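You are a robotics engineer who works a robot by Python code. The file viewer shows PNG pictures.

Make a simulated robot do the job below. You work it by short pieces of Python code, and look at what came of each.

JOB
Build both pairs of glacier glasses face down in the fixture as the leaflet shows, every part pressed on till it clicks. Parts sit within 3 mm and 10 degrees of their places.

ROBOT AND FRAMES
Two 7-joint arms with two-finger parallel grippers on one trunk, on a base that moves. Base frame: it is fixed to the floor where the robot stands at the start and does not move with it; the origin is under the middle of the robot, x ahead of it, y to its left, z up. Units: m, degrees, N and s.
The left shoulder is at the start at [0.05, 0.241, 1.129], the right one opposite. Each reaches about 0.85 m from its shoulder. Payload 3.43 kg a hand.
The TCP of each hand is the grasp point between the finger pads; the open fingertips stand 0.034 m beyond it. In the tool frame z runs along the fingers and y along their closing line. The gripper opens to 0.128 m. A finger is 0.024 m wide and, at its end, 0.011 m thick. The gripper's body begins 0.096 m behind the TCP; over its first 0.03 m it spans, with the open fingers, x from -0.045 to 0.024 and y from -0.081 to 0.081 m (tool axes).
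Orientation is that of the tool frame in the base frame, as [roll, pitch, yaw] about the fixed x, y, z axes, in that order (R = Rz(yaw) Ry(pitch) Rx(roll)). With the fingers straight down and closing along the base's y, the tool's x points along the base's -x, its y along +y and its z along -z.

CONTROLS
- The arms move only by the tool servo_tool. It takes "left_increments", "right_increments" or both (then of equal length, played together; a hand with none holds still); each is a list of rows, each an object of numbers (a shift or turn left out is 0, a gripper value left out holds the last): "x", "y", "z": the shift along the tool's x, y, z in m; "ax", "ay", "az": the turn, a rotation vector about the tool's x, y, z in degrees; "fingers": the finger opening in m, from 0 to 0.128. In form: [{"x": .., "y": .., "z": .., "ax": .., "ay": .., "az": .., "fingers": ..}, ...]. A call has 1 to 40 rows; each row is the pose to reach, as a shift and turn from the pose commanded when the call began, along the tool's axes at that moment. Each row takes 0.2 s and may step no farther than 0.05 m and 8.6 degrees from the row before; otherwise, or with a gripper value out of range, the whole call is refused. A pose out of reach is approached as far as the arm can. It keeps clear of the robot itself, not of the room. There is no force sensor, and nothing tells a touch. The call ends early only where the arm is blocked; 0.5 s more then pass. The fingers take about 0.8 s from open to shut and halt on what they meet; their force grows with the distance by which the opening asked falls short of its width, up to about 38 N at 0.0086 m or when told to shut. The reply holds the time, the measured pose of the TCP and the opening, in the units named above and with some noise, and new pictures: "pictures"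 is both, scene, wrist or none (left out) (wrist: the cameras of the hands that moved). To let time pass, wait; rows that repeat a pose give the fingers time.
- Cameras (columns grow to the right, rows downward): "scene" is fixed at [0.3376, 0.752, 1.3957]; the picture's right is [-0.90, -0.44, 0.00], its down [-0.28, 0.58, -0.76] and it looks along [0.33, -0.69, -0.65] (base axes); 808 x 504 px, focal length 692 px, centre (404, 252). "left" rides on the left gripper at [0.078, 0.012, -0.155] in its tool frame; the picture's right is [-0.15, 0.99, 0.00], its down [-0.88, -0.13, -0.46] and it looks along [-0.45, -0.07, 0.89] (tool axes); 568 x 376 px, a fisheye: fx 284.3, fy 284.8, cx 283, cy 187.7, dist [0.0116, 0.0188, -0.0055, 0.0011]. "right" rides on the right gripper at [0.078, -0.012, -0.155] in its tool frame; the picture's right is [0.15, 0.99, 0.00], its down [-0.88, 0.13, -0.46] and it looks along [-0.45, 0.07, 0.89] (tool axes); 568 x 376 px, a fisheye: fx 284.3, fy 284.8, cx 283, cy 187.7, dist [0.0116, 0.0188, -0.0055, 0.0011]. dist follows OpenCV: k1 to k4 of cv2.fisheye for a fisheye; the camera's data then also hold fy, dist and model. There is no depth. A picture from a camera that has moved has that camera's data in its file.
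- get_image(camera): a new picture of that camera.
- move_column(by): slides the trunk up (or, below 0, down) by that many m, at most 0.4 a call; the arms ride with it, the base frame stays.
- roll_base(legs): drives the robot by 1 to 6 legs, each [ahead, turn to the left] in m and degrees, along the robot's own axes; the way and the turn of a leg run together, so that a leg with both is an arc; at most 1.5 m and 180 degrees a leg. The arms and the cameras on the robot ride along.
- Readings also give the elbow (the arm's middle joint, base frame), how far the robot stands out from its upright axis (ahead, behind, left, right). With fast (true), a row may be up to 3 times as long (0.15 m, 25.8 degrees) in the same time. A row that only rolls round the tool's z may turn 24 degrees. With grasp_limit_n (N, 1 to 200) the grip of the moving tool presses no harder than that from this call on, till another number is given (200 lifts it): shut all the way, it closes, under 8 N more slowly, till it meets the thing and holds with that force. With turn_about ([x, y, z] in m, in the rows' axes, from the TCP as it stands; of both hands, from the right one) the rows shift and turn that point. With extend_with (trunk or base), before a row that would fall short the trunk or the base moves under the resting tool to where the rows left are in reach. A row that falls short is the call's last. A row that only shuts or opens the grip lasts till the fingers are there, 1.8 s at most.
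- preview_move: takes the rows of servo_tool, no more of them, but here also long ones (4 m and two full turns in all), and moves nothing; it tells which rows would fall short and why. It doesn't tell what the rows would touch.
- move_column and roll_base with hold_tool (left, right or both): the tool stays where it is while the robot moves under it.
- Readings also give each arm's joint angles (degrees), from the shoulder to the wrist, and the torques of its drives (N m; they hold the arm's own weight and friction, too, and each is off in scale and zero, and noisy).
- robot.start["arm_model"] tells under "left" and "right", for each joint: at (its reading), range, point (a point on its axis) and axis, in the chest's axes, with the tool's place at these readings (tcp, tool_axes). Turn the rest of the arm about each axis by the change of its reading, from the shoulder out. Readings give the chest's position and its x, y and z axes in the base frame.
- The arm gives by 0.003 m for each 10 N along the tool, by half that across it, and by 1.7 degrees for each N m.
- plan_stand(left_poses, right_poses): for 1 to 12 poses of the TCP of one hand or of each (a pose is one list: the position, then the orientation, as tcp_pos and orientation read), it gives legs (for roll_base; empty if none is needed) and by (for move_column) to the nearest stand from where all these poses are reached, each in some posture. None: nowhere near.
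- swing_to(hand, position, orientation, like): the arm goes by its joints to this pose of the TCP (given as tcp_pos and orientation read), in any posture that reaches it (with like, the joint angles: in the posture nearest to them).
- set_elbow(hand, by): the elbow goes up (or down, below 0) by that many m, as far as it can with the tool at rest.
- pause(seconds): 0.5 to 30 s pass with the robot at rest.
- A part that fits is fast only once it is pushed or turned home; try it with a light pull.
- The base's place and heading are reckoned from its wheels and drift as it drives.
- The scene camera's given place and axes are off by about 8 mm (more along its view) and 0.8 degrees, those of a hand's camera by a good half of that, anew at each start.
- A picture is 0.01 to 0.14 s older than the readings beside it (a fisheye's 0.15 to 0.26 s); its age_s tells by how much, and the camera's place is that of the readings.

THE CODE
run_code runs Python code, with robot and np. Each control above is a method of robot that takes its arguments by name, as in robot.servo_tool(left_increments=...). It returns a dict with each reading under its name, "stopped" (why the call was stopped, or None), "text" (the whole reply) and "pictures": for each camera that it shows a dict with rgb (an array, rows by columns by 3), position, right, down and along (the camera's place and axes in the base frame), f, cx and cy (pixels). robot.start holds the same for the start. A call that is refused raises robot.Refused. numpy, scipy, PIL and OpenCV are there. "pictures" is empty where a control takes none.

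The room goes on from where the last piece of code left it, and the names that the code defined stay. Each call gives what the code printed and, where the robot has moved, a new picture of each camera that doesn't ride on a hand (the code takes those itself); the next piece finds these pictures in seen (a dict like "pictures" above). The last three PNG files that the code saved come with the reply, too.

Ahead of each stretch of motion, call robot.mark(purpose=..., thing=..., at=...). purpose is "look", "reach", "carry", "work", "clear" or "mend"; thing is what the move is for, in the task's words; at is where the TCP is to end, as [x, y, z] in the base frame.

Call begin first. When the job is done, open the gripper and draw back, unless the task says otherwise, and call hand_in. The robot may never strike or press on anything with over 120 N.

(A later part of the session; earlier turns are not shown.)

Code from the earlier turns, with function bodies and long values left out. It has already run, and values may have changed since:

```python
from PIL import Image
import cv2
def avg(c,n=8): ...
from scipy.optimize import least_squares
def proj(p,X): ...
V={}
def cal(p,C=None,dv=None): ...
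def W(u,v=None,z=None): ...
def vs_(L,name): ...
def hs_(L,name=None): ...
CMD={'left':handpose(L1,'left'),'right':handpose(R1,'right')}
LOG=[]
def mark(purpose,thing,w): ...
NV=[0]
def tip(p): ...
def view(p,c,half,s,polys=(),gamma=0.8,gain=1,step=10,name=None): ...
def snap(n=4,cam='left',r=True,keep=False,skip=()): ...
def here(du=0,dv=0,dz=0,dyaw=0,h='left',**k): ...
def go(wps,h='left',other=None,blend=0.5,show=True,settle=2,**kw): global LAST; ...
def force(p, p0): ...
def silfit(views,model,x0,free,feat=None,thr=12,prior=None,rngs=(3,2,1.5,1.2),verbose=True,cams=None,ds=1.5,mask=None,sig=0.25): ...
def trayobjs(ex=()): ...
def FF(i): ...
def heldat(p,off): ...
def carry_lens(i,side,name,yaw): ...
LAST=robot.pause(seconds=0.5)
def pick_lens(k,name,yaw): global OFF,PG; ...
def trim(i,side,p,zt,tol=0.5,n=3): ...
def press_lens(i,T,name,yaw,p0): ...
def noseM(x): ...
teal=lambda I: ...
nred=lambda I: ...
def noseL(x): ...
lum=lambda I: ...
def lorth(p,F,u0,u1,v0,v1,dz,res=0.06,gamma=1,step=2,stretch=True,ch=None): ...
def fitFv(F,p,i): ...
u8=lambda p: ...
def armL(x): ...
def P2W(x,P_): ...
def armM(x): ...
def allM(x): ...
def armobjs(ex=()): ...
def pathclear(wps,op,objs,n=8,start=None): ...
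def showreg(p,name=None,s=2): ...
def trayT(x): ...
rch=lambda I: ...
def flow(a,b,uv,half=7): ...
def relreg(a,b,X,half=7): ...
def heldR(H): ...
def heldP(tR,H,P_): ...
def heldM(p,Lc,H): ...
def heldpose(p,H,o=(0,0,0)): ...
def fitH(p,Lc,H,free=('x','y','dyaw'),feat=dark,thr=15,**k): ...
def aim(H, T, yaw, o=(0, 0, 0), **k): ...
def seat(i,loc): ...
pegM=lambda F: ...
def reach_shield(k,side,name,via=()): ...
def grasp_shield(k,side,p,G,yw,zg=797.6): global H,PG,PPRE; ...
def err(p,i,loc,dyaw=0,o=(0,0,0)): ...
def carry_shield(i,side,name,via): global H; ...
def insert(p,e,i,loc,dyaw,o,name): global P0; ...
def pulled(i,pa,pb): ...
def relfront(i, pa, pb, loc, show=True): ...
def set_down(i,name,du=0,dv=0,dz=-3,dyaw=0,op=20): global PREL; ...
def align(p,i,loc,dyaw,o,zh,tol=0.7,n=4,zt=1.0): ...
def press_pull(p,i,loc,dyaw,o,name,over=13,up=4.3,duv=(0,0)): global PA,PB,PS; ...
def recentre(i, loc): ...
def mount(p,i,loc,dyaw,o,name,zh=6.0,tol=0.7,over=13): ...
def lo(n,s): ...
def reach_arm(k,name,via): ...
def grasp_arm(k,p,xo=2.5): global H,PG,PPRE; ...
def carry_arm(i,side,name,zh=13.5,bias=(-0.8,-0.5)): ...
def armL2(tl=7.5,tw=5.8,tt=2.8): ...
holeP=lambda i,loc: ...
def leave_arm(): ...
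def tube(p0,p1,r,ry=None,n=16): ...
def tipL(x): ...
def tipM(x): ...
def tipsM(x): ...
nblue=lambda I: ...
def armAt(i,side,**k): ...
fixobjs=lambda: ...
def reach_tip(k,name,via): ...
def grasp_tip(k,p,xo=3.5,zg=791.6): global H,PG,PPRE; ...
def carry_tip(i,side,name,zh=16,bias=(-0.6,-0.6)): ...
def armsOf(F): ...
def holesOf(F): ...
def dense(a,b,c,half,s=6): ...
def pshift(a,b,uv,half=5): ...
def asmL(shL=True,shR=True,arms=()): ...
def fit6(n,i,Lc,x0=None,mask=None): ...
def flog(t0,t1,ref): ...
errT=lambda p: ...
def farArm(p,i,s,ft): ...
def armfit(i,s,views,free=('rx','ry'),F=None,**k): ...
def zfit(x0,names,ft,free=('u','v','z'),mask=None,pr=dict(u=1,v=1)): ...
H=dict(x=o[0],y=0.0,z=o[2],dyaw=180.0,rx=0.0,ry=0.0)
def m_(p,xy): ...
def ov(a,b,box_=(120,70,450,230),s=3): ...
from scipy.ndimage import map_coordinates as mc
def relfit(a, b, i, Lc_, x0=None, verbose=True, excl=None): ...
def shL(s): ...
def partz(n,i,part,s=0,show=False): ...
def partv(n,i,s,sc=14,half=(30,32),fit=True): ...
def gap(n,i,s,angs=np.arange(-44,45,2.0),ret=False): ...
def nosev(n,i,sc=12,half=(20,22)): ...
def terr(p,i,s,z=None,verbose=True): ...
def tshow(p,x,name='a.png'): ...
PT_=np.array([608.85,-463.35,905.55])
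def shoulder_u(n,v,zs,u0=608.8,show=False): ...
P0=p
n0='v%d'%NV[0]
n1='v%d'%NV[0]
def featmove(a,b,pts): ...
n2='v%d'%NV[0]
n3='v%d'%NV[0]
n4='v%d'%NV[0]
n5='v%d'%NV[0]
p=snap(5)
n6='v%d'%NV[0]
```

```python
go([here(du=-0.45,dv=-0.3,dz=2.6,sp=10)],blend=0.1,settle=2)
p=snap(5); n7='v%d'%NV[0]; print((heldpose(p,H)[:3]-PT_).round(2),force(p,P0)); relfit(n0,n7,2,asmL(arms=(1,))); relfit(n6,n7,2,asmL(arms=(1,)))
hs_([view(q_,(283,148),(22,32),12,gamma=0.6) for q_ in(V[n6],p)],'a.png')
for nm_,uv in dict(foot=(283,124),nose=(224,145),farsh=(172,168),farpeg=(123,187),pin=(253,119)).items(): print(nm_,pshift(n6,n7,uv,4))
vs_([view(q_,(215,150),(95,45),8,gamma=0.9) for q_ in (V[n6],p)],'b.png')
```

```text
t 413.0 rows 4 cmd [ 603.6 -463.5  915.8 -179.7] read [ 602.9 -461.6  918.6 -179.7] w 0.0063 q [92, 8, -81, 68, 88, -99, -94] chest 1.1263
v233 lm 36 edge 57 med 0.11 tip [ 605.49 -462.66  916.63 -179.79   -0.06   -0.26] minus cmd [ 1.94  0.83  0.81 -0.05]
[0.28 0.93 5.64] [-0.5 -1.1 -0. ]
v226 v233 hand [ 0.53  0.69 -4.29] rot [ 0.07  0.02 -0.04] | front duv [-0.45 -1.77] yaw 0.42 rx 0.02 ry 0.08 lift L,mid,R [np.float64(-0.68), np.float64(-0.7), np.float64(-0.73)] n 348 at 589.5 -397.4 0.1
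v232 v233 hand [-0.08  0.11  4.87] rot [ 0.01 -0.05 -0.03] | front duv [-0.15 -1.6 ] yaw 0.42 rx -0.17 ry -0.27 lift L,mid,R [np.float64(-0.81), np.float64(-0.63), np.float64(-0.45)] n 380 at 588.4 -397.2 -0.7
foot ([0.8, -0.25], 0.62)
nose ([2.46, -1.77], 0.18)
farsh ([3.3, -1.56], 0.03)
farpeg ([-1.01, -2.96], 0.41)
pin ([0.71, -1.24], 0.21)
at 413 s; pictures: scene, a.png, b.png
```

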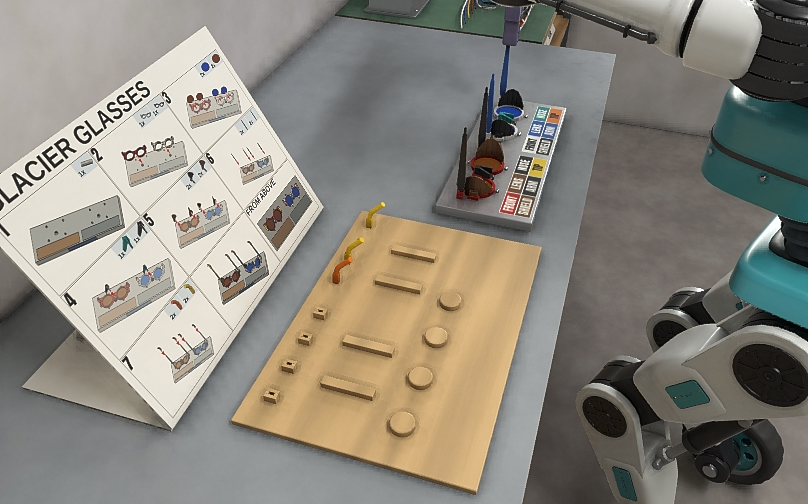

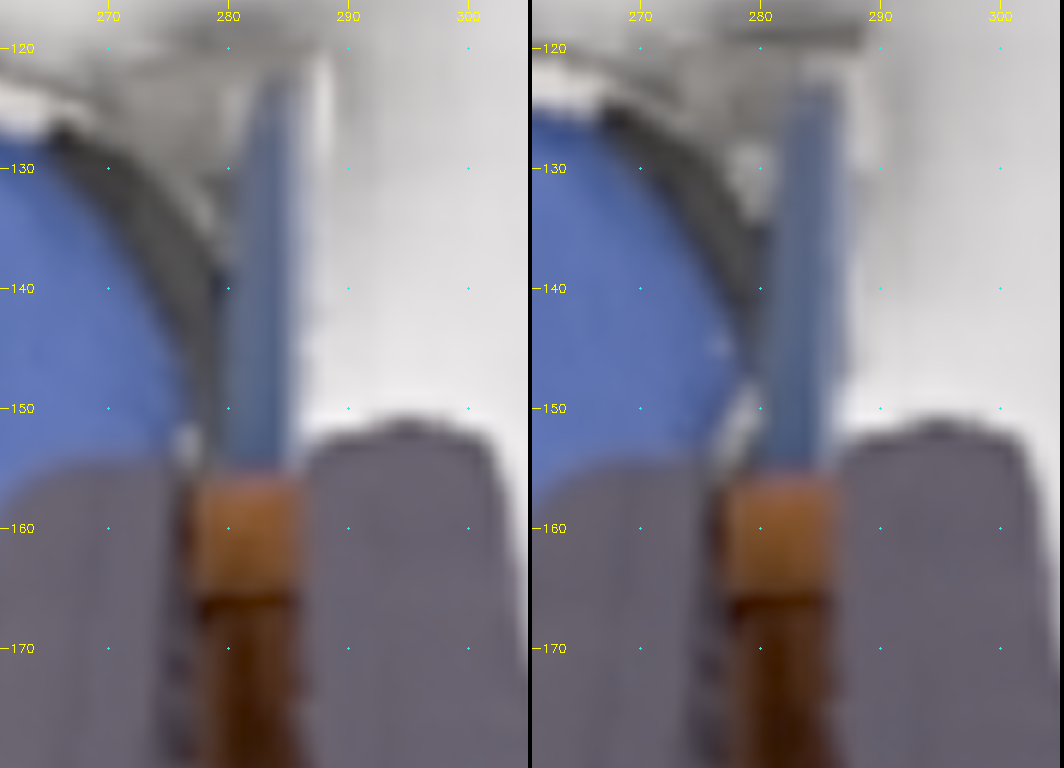

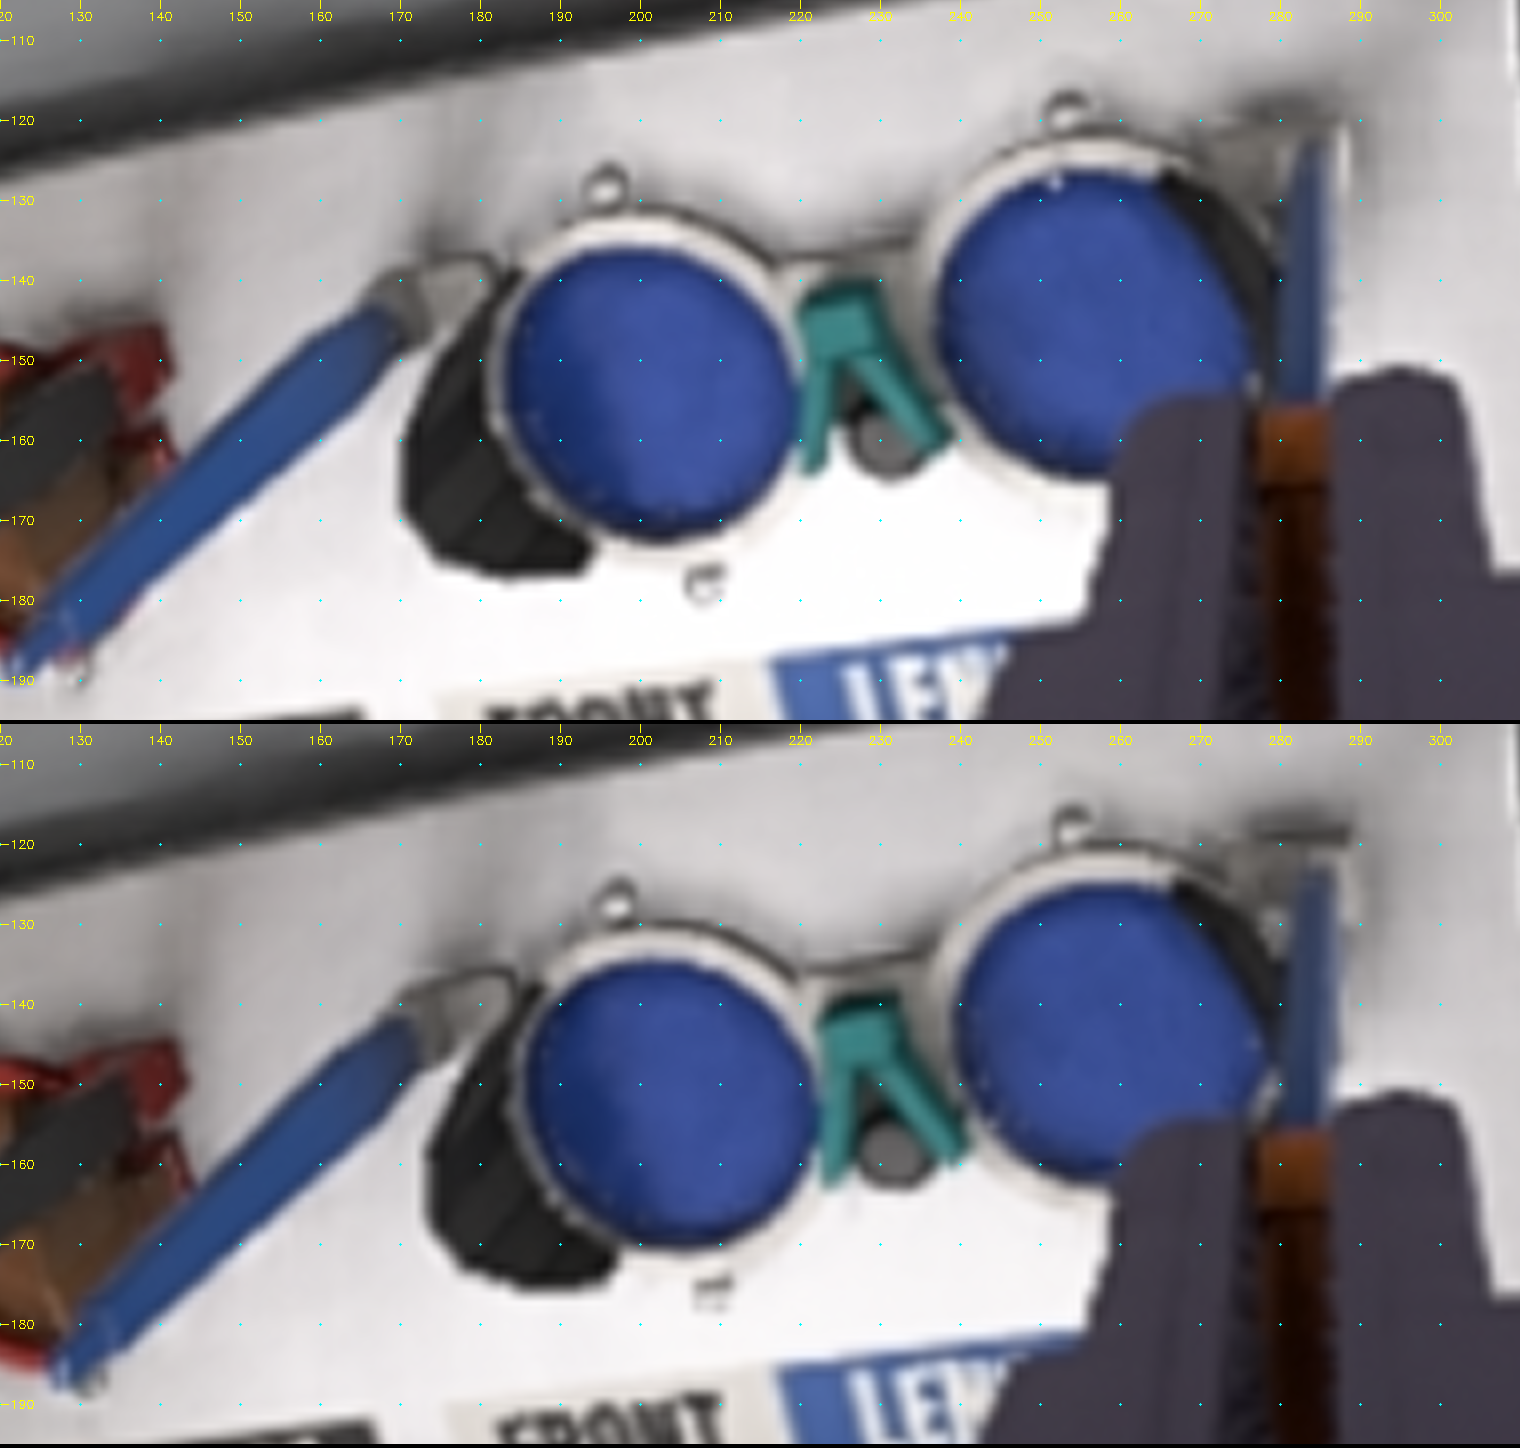

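```python
p=snap(16); n7='v%d'%NV[0]
hs_([view(V[n],(283,138),(11,24),18,gamma=0.8,step=5) for n in('v224',n1,n4,n6,n7)],'a.png')
for n in('v224',n0,n1,n2,n3,n4,n5,n6,n7):
    I=V[n]['rgb'].astype(float); b=(I[...,2]-I[...,0])[112:160,278:290]; pr=b.max(1); lv=np.median(pr[16:24]); k=np.argmax(pr>lv/2); row=112+k-1+(lv/2-pr[k-1])/(pr[k]-pr[k-1])
    cx=lambda r0,r1:float((np.clip(b[r0-112:r1-112],0,None).mean(0)*np.arange(278,290)).sum()/np.clip(b[r0-112:r1-112],0,None).mean(0).sum())
    st=proj(cal(V[n]),W(609+4.3,-462.8,810.7)); print(n,'hand z %.1f'%tip(V[n])[2],'foot row %.2f static %.2f diff %.2f'%(row,st[1],row-st[1]),'col foot %.2f top %.2f'%(cx(125,130),cx(148,153)))
s=avg('scene',12); Image.fromarray(cv2.resize(u8(s)[10:130,470:550],None,fx=9,fy=9,interpolation=cv2.INTER_CUBIC)).save('b.png')
```

```text
v234 lm 36 edge 58 med 0.11 tip [ 605.49 -462.66  916.63 -179.79   -0.05   -0.26] minus cmd [ 1.94  0.83  0.81 -0.06]
v224 hand z 925.7 foot row 121.33 static 119.65 diff 1.68 col foot 283.43 top 283.19
v226 hand z 920.9 foot row 122.54 static 120.89 diff 1.65 col foot 282.82 top 282.54
v227 hand z 917.4 foot row 123.24 static 121.54 diff 1.70 col foot 283.75 top 282.82
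v228 hand z 914.3 foot row 124.37 static 122.22 diff 2.15 col foot 282.39 top 282.45
v229 hand z 911.0 foot row 125.47 static 123.78 diff 1.69 col foot 282.38 top 282.42
v230 hand z 910.0 foot row 125.79 static 123.97 diff 1.83 col foot 282.05 top 282.18
v231 hand z 909.6 foot row 126.34 static 124.20 diff 2.14 col foot 281.43 top 281.91
v232 hand z 911.8 foot row 124.70 static 123.31 diff 1.39 col foot 283.86 top 282.77
v234 hand z 916.6 foot row 124.56 static 122.20 diff 2.36 col foot 284.32 top 282.76
at 413 s; pictures: a.png, b.png
```

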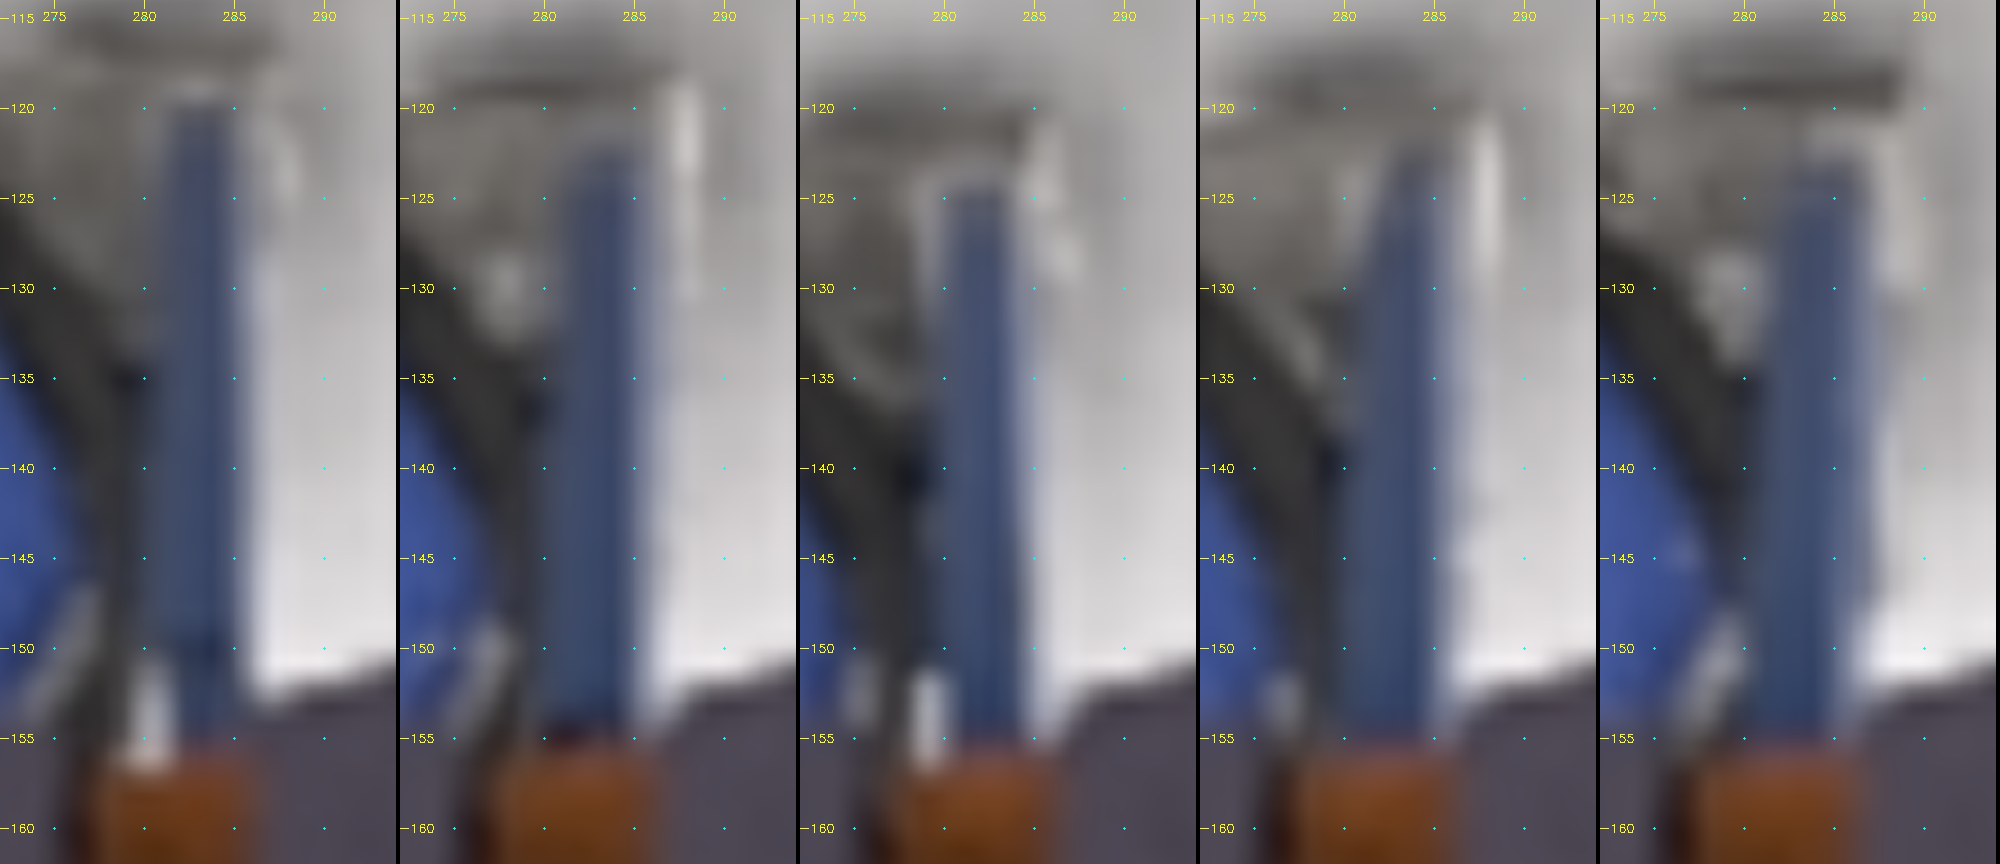

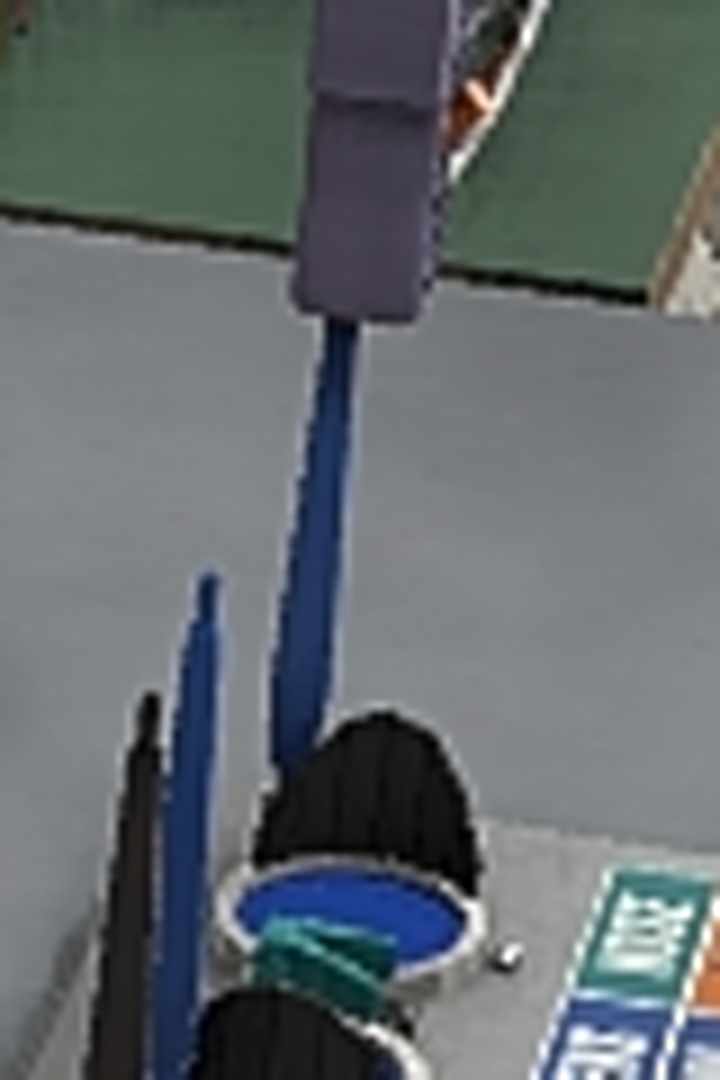

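```python
S_up=s
mark("mend","blue arm (white front, right): press home again",here(dz=-11.3))
go([here(du=0.1,dv=-0.9,dz=-4.0,sp=10),here(du=0.1,dv=-0.9,dz=-11.3,sp=12)],blend=0.1,settle=2)
p=snap(8); n8='v%d'%NV[0]; print((heldpose(p,H)[:3]-PT_).round(2),force(p,P0)); relfit(n0,n8,2,asmL(arms=(1,)))
def footrow(n,uv=(609+4.3,-462.8)):
    I=V[n]['rgb'].astype(float); b=(I[...,2]-I[...,0])[112:160,278:290]; pr=b.max(1); lv=np.median(pr[16:24]); k=np.argmax(pr>lv/2); row=112+k-1+(lv/2-pr[k-1])/(pr[k]-pr[k-1])
    cx=lambda r0,r1:float((np.clip(b[r0-112:r1-112],0,None).mean(0)*np.arange(278,290)).sum()/np.clip(b[r0-112:r1-112],0,None).mean(0).sum())
    print(n,'hand z %.1f'%tip(V[n])[2],'foot row %.2f'%row,'col foot %.2f top %.2f'%(cx(126,131),cx(148,153)))
footrow(n8)
hs_([view(V[n],(283,138),(11,24),18,gamma=0.8,step=5) for n in(n4,n7,n8)],'a.png')
```

```text
t 414.7 rows 8 cmd [ 603.7 -464.4  904.5 -179.7] read [ 603.6 -464.4  911.4 -179.9] w 0.0063 q [91, 7, -81, 68, 88, -98, -94] chest 1.1263
v235 lm 37 edge 51 med 0.11 tip [ 604.37 -464.91  909.96 -179.82   -0.28   -0.55] minus cmd [ 0.72 -0.53  5.44 -0.08]
[-0.82 -1.35 -1.02] [ -1.5   0.6 -10.2]
v226 v235 hand [ -0.6   -1.57 -10.96] rot [ 0.04 -0.2  -0.33] | front duv [-1.24 -0.99] yaw 0.20 rx 1.63 ry 0.78 lift L,mid,R [np.float64(2.68), np.float64(0.92), np.float64(-0.84)] n 348 at 589.5 -397.4 0.1
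v235 hand z 910.0 foot row 125.71 col foot 281.85 top 282.16
at 415 s; pictures: scene, a.png
```

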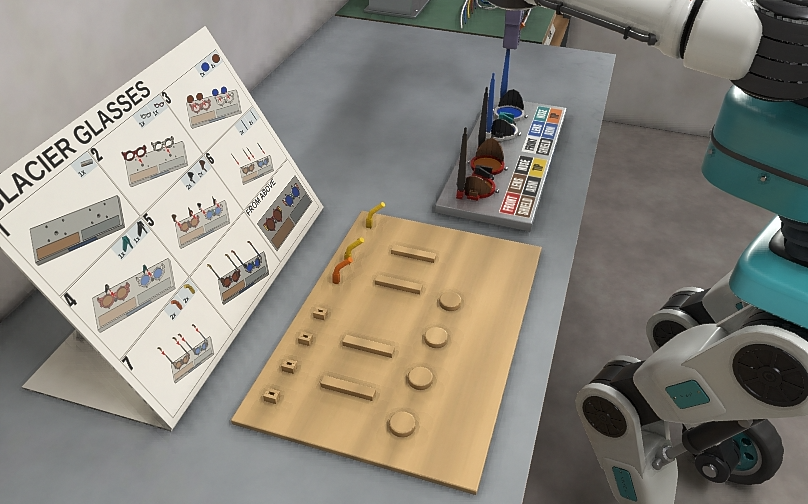

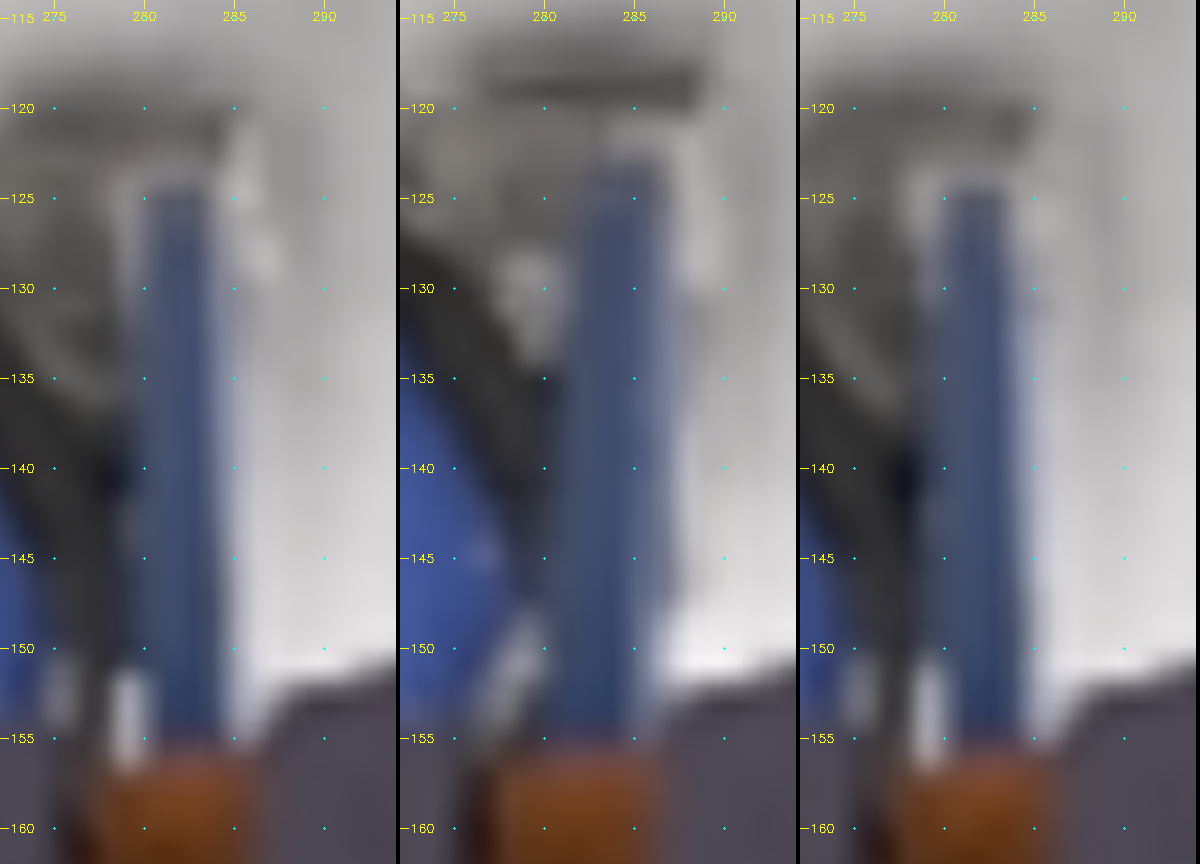

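```python
pts_=dict(foot=(282,126),shR=(268,131),rimR=(240,135),nose=(224,146),farsh=(171,169),farfoot=(167,145))
for a in (n2,n3,n4,n5,n8,n6):
    print(a,{k:pshift(n4,a,uv,4)[0] for k,uv in pts_.items()})
    x=silfit([V[a]],armM,dict(armAt(2,1,rx=0.8,ry=0.3),u=608.3,z=812),['rx','ry','z','v'],feat=lambda I:I[...,2]-I[...,0],thr=10,rngs=(4,3,2,1.2),ds=0.7,prior=dict(z=3,rx=3,ry=3,v=0.5),verbose=False)
    print('     far peg px',proj(cal(V[a]),P2W(x,[0,0,95])).round(2),'far foot px',proj(cal(V[a]),P2W(x,[0,0,10])).round(2),'F',force(V[a],P0))
S_pr=avg('scene',12)
```

```text
v228 {'foot': [0.09, -1.84], 'shR': [0.25, -1.76], 'rimR': [0.32, -1.5], 'nose': [1.07, -2.27], 'farsh': [1.53, -3.05], 'farfoot': [1.96, -2.41]}
     far peg px [127.36 180.92] far foot px [162.97 148.31] F [-1.9  2.3 -6.9]
v229 {'foot': [0.29, -0.5], 'shR': [0.46, -0.16], 'rimR': [0.31, -0.26], 'nose': [0.58, -0.52], 'farsh': [0.67, -0.58], 'farfoot': [0.87, -0.76]}
     far peg px [126.18 183.27] far foot px [162.15 150.  ] F [-0.1  0.1 -7. ]
v230 {'foot': [-0.0, -0.0], 'shR': [0.0, -0.0], 'rimR': [0.0, -0.0], 'nose': [0.0, 0.0], 'farsh': [-0.0, 0.0], 'farfoot': [0.0, 0.0]}
     far peg px [125.38 183.95] far foot px [160.74 151.08] F [ -2.1   3.6 -11.8]
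v231 {'foot': [-0.45, 0.32], 'shR': [1.29, 2.14], 'rimR': [-0.85, 0.81], 'nose': [-0.32, 0.35], 'farsh': [-0.2, 0.46], 'farfoot': [-0.29, 0.08]}
     far peg px [124.93 184.3 ] far foot px [160.81 151.05] F [ -2.    0.4 -14.7]
v235 {'foot': [-0.14, -0.04], 'shR': [-0.0, 0.03], 'rimR': [-0.06, -0.01], 'nose': [-0.05, 0.27], 'farsh': [0.05, 0.2], 'farfoot': [0.76, -0.21]}
     far peg px [125.62 185.11] far foot px [161.08 150.51] F [ -1.5   0.6 -10.2]
v232 {'foot': [1.75, -0.6], 'shR': [1.87, -0.5], 'rimR': [1.7, -0.5], 'nose': [2.29, -1.15], 'farsh': [2.59, -1.67], 'farfoot': [2.73, -0.98]}
     far peg px [127.65 182.82] far foot px [164.11 149.08] F [-1.3  2.7  3.1]
at 415 s; pictures: none, as the robot has not moved
```

```python
mark("work","blue arm and orange tip (white front, right): ease off the press",here(dz=6.8))
go([here(du=-0.3,dv=0.5,dz=4.5,sp=15),here(du=-0.4,dv=1.2,dz=6.8,sp=8)],blend=0.15,settle=2)
p=snap(8); n9='v%d'%NV[0]; print((heldpose(p,H)[:3]-PT_).round(2),force(p,P0)); relfit(n0,n9,2,asmL(arms=(1,))); footrow(n9)
print({k:pshift(n4,n9,uv,4)[0] for k,uv in pts_.items()})
S_un=avg('scene',12)
hs_([view(V[n],(283,138),(11,24),18,gamma=0.8,step=5) for n in(n6,n8,n9)],'a.png')
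```

```text
t 416.0 rows 6 cmd [ 603.3 -463.2  911.3 -179.7] read [ 600.7 -462.6  910.4 -179.7] w 0.0063 q [91, 8, -81, 68, 88, -99, -94] chest 1.1254
v236 lm 37 edge 53 med 0.10 tip [ 603.89 -462.24  910.61 -179.79   -0.08   -0.3 ] minus cmd [ 0.64  0.95 -0.7  -0.05]
[-1.31  1.35 -0.38] [-0.7  0.5  0.1]
v226 v236 hand [ -1.07   1.11 -10.3 ] rot [ 0.07 -0.01 -0.08] | front duv [-1.42 -0.39] yaw 0.17 rx 0.54 ry 0.31 lift L,mid,R [np.float64(-0.05), np.float64(-0.64), np.float64(-1.23)] n 348 at 589.5 -397.4 0.1
v236 hand z 910.6 foot row 124.61 col foot 284.18 top 282.85
{'foot': [2.23, -2.13], 'shR': [2.3, -1.58], 'rimR': [2.51, -1.33], 'nose': [2.93, -1.52], 'farsh': [2.95, -1.45], 'farfoot': [2.79, -1.35]}
at 416 s; pictures: scene, a.png
```

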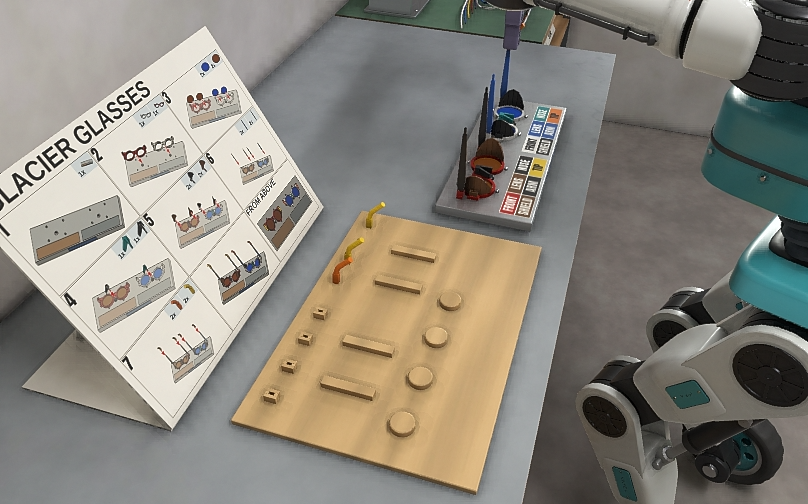

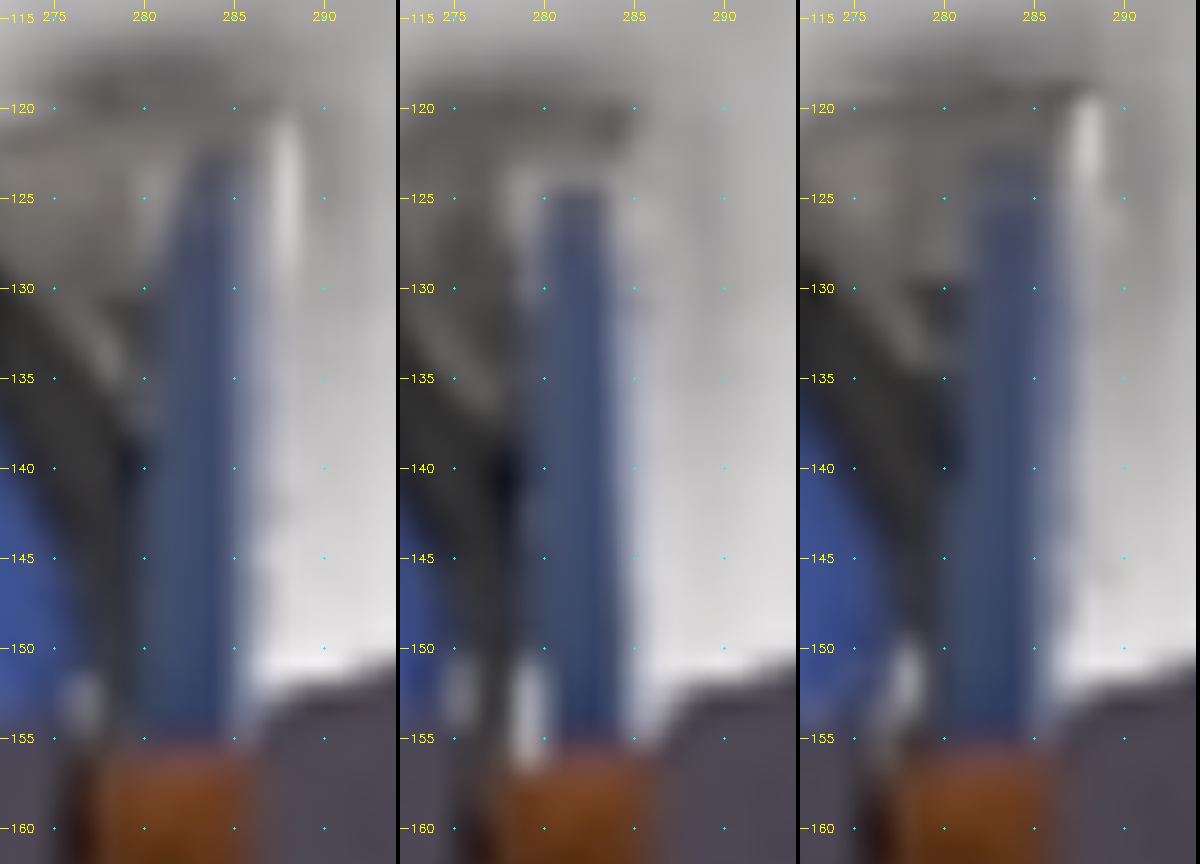

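```python
def col(mm):
    global LAST
    r=robot.move_column(by=mm*1e-3); LOG.append(r); LAST=r; t_,R_=CMD['left']; CMD['left']=(t_+[0,0,mm*1e-3],R_)
    print('t',r['t'],'chest',r['chest position'],r['stopped'] or ''); return r
def sshift(A,B,box_):
    x0,y0,x1,y1=box_; ga,gb=[cv2.GaussianBlur(q['rgb'].astype(np.float32).mean(-1),(0,0),0.9) for q in(A,B)]
    yy,xx=np.mgrid[y0:y1,x0:x1]; a=ga[yy,xx].ravel()
    def f(d): b=mc(gb,[yy+d[1],xx+d[0]],order=3).ravel(); return (b-b.mean())/b.std()-(a-a.mean())/a.std()
    s_=least_squares(f,[0.01,0.01]); return s_.x.round(2).tolist(),round(float(np.sqrt(2*s_.cost/a.size)),2)
SB=dict(shield=(508,86,526,101),farshield=(490,117,514,128),farpeg=(488,70,498,90),hand=(500,36,522,47))
mark("work","blue arm and orange tip (white front, right): light pull",here(dz=2))
col(2.0)
p=snap(8); n10='v%d'%NV[0]; print((heldpose(p,H)[:3]-PT_).round(2),force(p,P0)); relfit(n9,n10,2,asmL(arms=(1,))); footrow(n10)
print({k:pshift(n9,n10,uv,4)[0] for k,uv in pts_.items()})
S_pl=avg('scene',12); print({k:sshift(S_un,S_pl,b) for k,b in SB.items()}); print('pressed',{k:sshift(S_un,S_pr,b) for k,b in SB.items()})
hs_([cv2.resize(u8(q)[30:135,480:535],None,fx=9,fy=9,interpolation=cv2.INTER_CUBIC) for q in(S_up,S_un,S_pl)],'a.png')
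```

```text
t 416.7 chest [0.1563, -0.2276, 1.1302] 
v237 lm 36 edge 56 med 0.10 tip [ 603.73 -462.22  912.58 -179.82   -0.11   -0.24] minus cmd [ 0.47  0.97 -0.74 -0.08]
[-1.48  1.37  1.59] [-0.8  1.5  1.7]
v236 v237 hand [-0.17  0.02  1.96] rot [-0.03 -0.02  0.06] | front duv [-0.2   1.01] yaw 0.09 rx 0.11 ry 0.06 lift L,mid,R [np.float64(0.22), np.float64(0.1), np.float64(-0.02)] n 379 at 588.8 -398.0 0.9
v237 hand z 912.6 foot row 124.81 col foot 283.06 top 282.58
{'foot': [-0.54, -0.14], 'shR': [-0.7, -0.18], 'rimR': [-0.72, -0.31], 'nose': [-0.53, -0.42], 'farsh': [-0.05, -0.48], 'farfoot': [0.08, -0.27]}
{'shield': ([-0.17, 0.3], 0.02), 'farshield': ([-0.1, 0.39], 0.18), 'farpeg': ([-0.0, 0.19], 0.06), 'hand': ([-0.06, -0.08], 0.1)}
pressed {'shield': ([-0.04, -0.08], 0.02), 'farshield': ([0.13, -0.41], 0.22), 'farpeg': ([-0.12, -1.31], 0.07), 'hand': ([-0.18, -0.08], 0.12)}
at 417 s; pictures: scene, a.png
```

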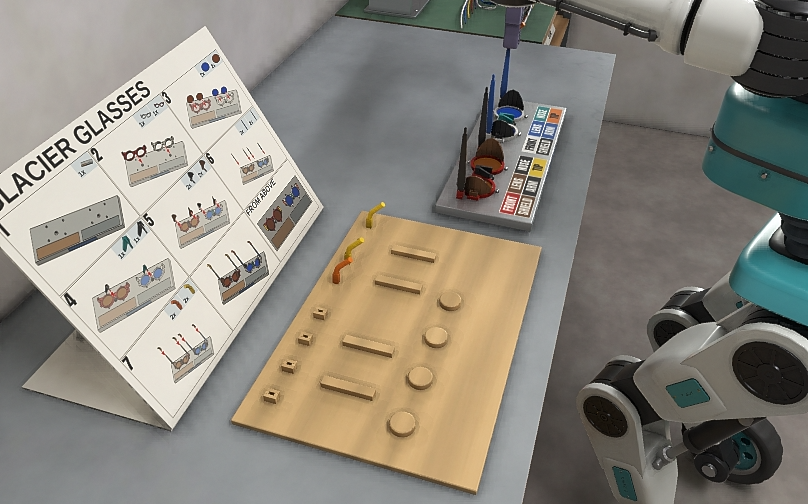

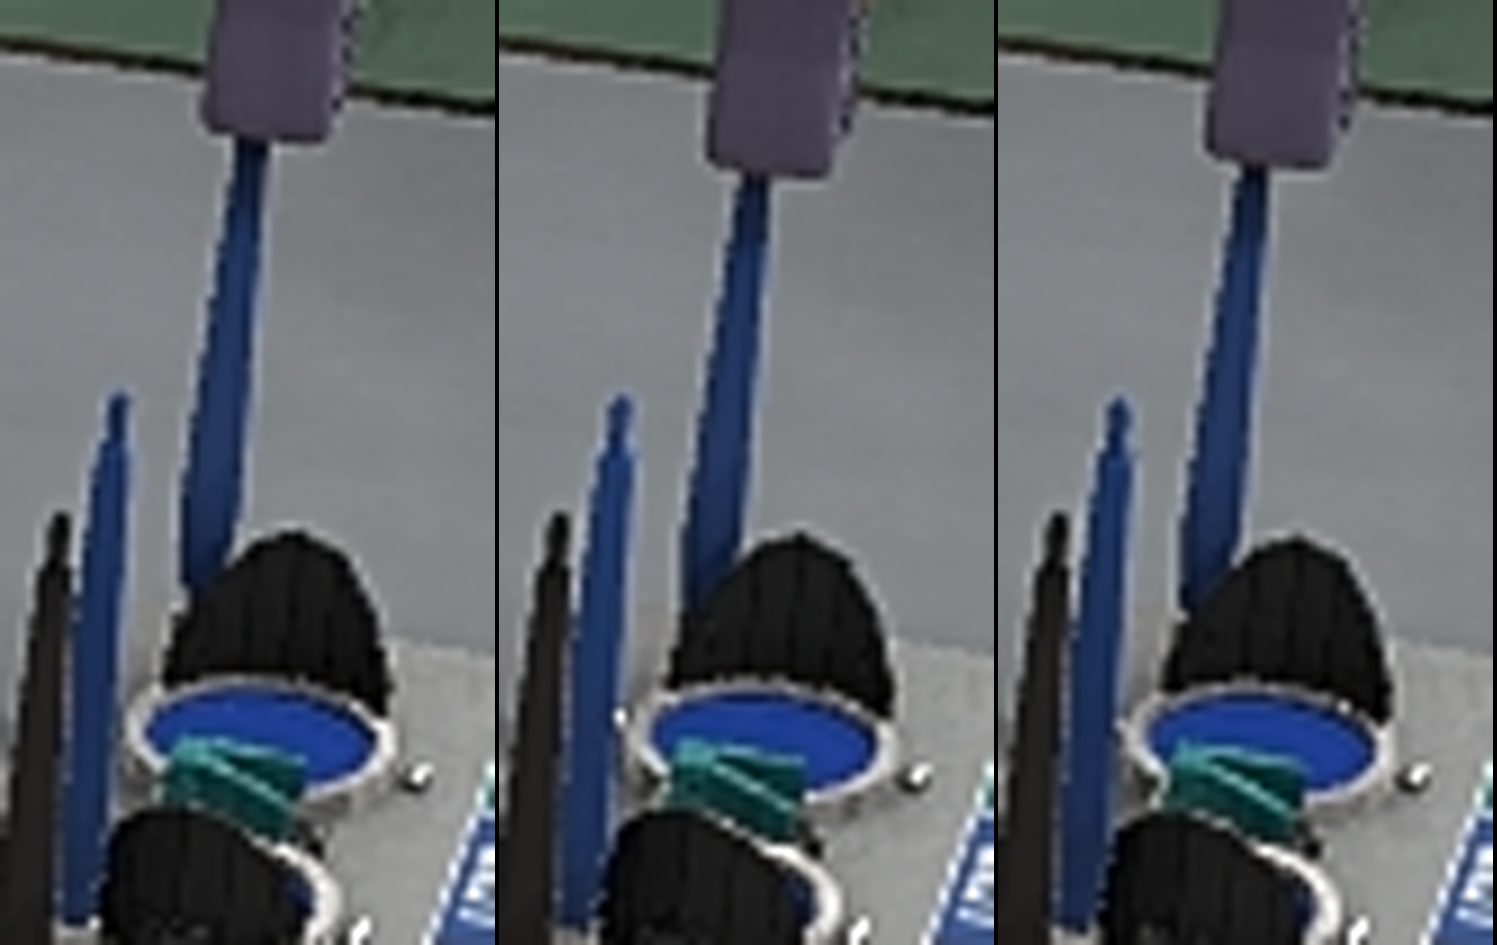

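```python
mark("mend","blue arm (white front, right): lift clear",here(dz=10.5))
col(10.5)
p=snap(8); n11='v%d'%NV[0]; print((heldpose(p,H)[:3]-PT_).round(2),force(p,P0)); relfit(n10,n11,2,asmL(arms=(1,))); footrow(n11)
print({k:pshift(n10,n11,uv,3)[0] for k,uv in dict(foot=(283,125),mid=(283,140)).items()})
hs_([view(V[n],(283,138),(11,24),18,gamma=0.8,step=5) for n in('v224',n10,n11)],'a.png')
S_cl=avg('scene',12)
hs_([cv2.resize(u8(q)[30:135,480:535],None,fx=9,fy=9,interpolation=cv2.INTER_CUBIC) for q in(S_pl,S_cl)],'b.png')
```

```text
t 417.6 chest [0.1568, -0.2266, 1.1417] 
v238 lm 36 edge 64 med 0.12 tip [ 603.65 -462.02  922.65 -179.85   -0.04   -0.13] minus cmd [ 0.4   1.17 -1.17 -0.12]
[-1.56  1.58 11.66] [ 0.2 -2.   1.1]
v237 v238 hand [-0.08  0.2  10.07] rot [-0.03  0.07  0.1 ] | front duv [0.15 0.08] yaw 0.45 rx -0.38 ry -0.14 lift L,mid,R [np.float64(-0.72), np.float64(-0.3), np.float64(0.11)] n 361 at 588.5 -396.9 0.9
v238 hand z 922.6 foot row 124.41 col foot 283.39 top 282.83
{'foot': [0.94, -2.4], 'mid': [-0.07, 1.68]}
at 418 s; pictures: scene, a.png, b.png
```

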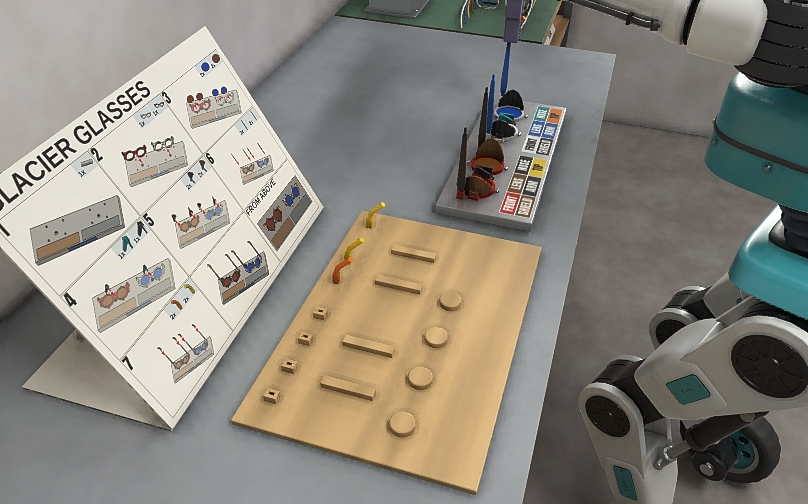

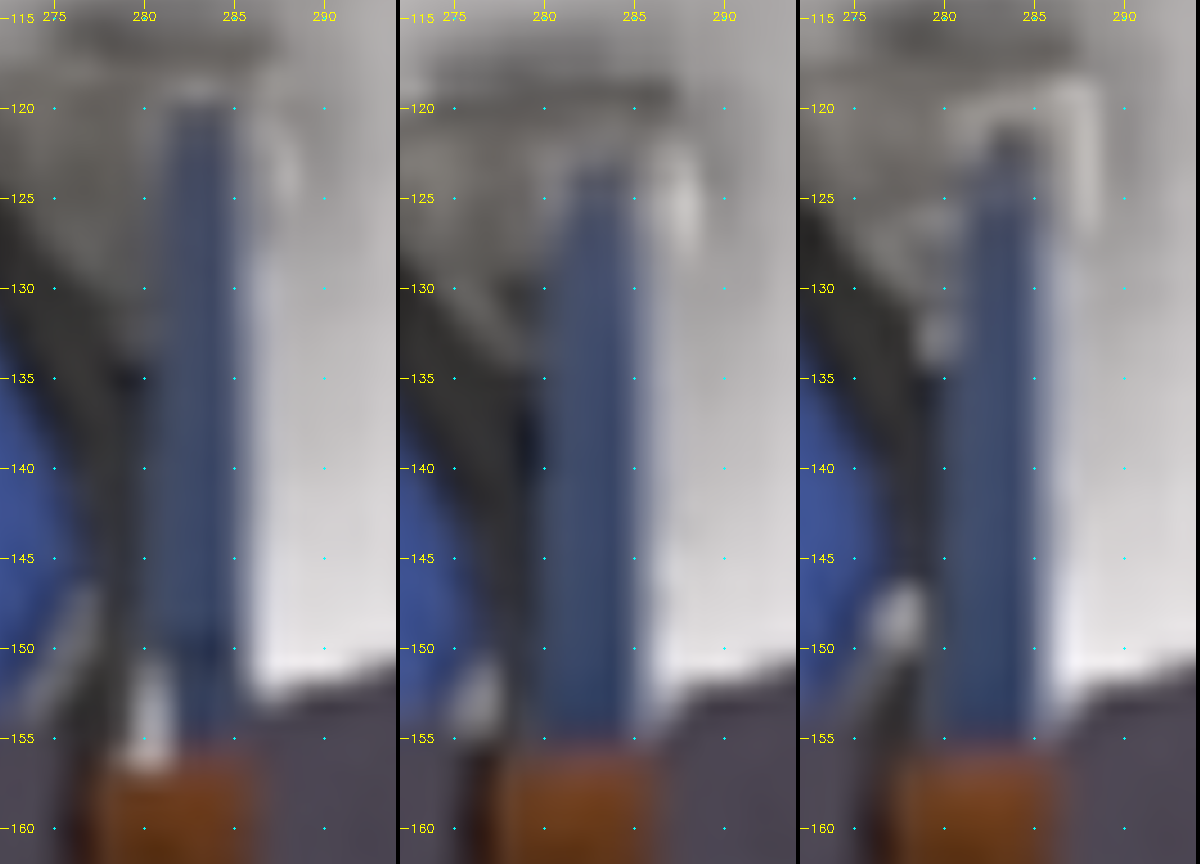

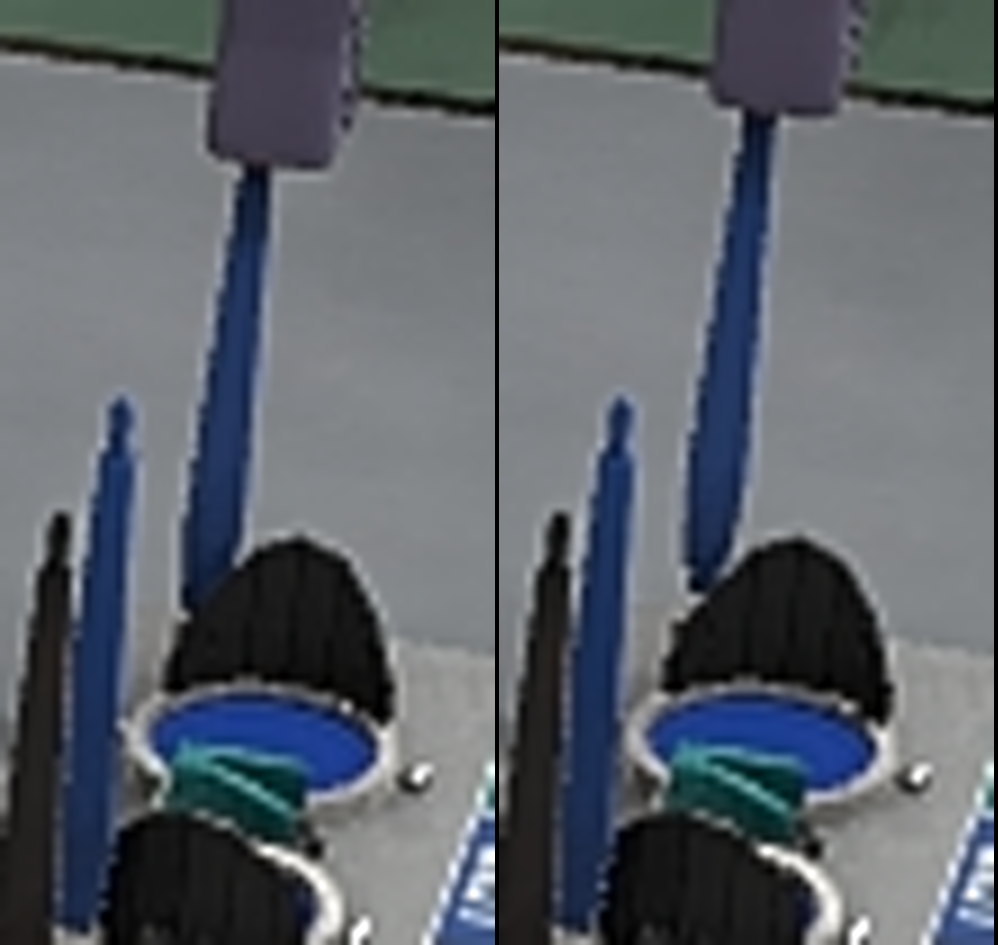

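```python
mark("work","blue arm (white front, right): press home",here(dz=-12))
P0=p; col(-9.0)
p=snap(8); n12='v%d'%NV[0]; print((heldpose(p,H)[:3]-PT_).round(2),force(p,P0)); relfit(n11,n12,2,asmL(arms=(1,))); footrow(n12)
hs_([view(V[n],(283,138),(11,24),18,gamma=0.8,step=5) for n in(n10,n11,n12)],'a.png')
```

```text
t 418.2 chest [0.157, -0.2266, 1.1341] 
v239 lm 35 edge 54 med 0.12 tip [ 603.99 -462.33  914.76 -179.77   -0.09   -0.23] minus cmd [ 0.74  0.85 -0.06 -0.03]
[-1.21  1.26  3.77] [-0.2 -0.2 -0.1]
v238 v239 hand [ 0.35 -0.32 -7.89] rot [ 0.09 -0.05 -0.1 ] | front duv [ 0.44 -0.28] yaw -0.07 rx 0.52 ry 0.18 lift L,mid,R [np.float64(1.36), np.float64(0.8), np.float64(0.24)] n 364 at 588.1 -397.1 0.7
v239 hand z 914.8 foot row 124.78 col foot 283.27 top 282.77
at 418 s; pictures: scene, a.png
```

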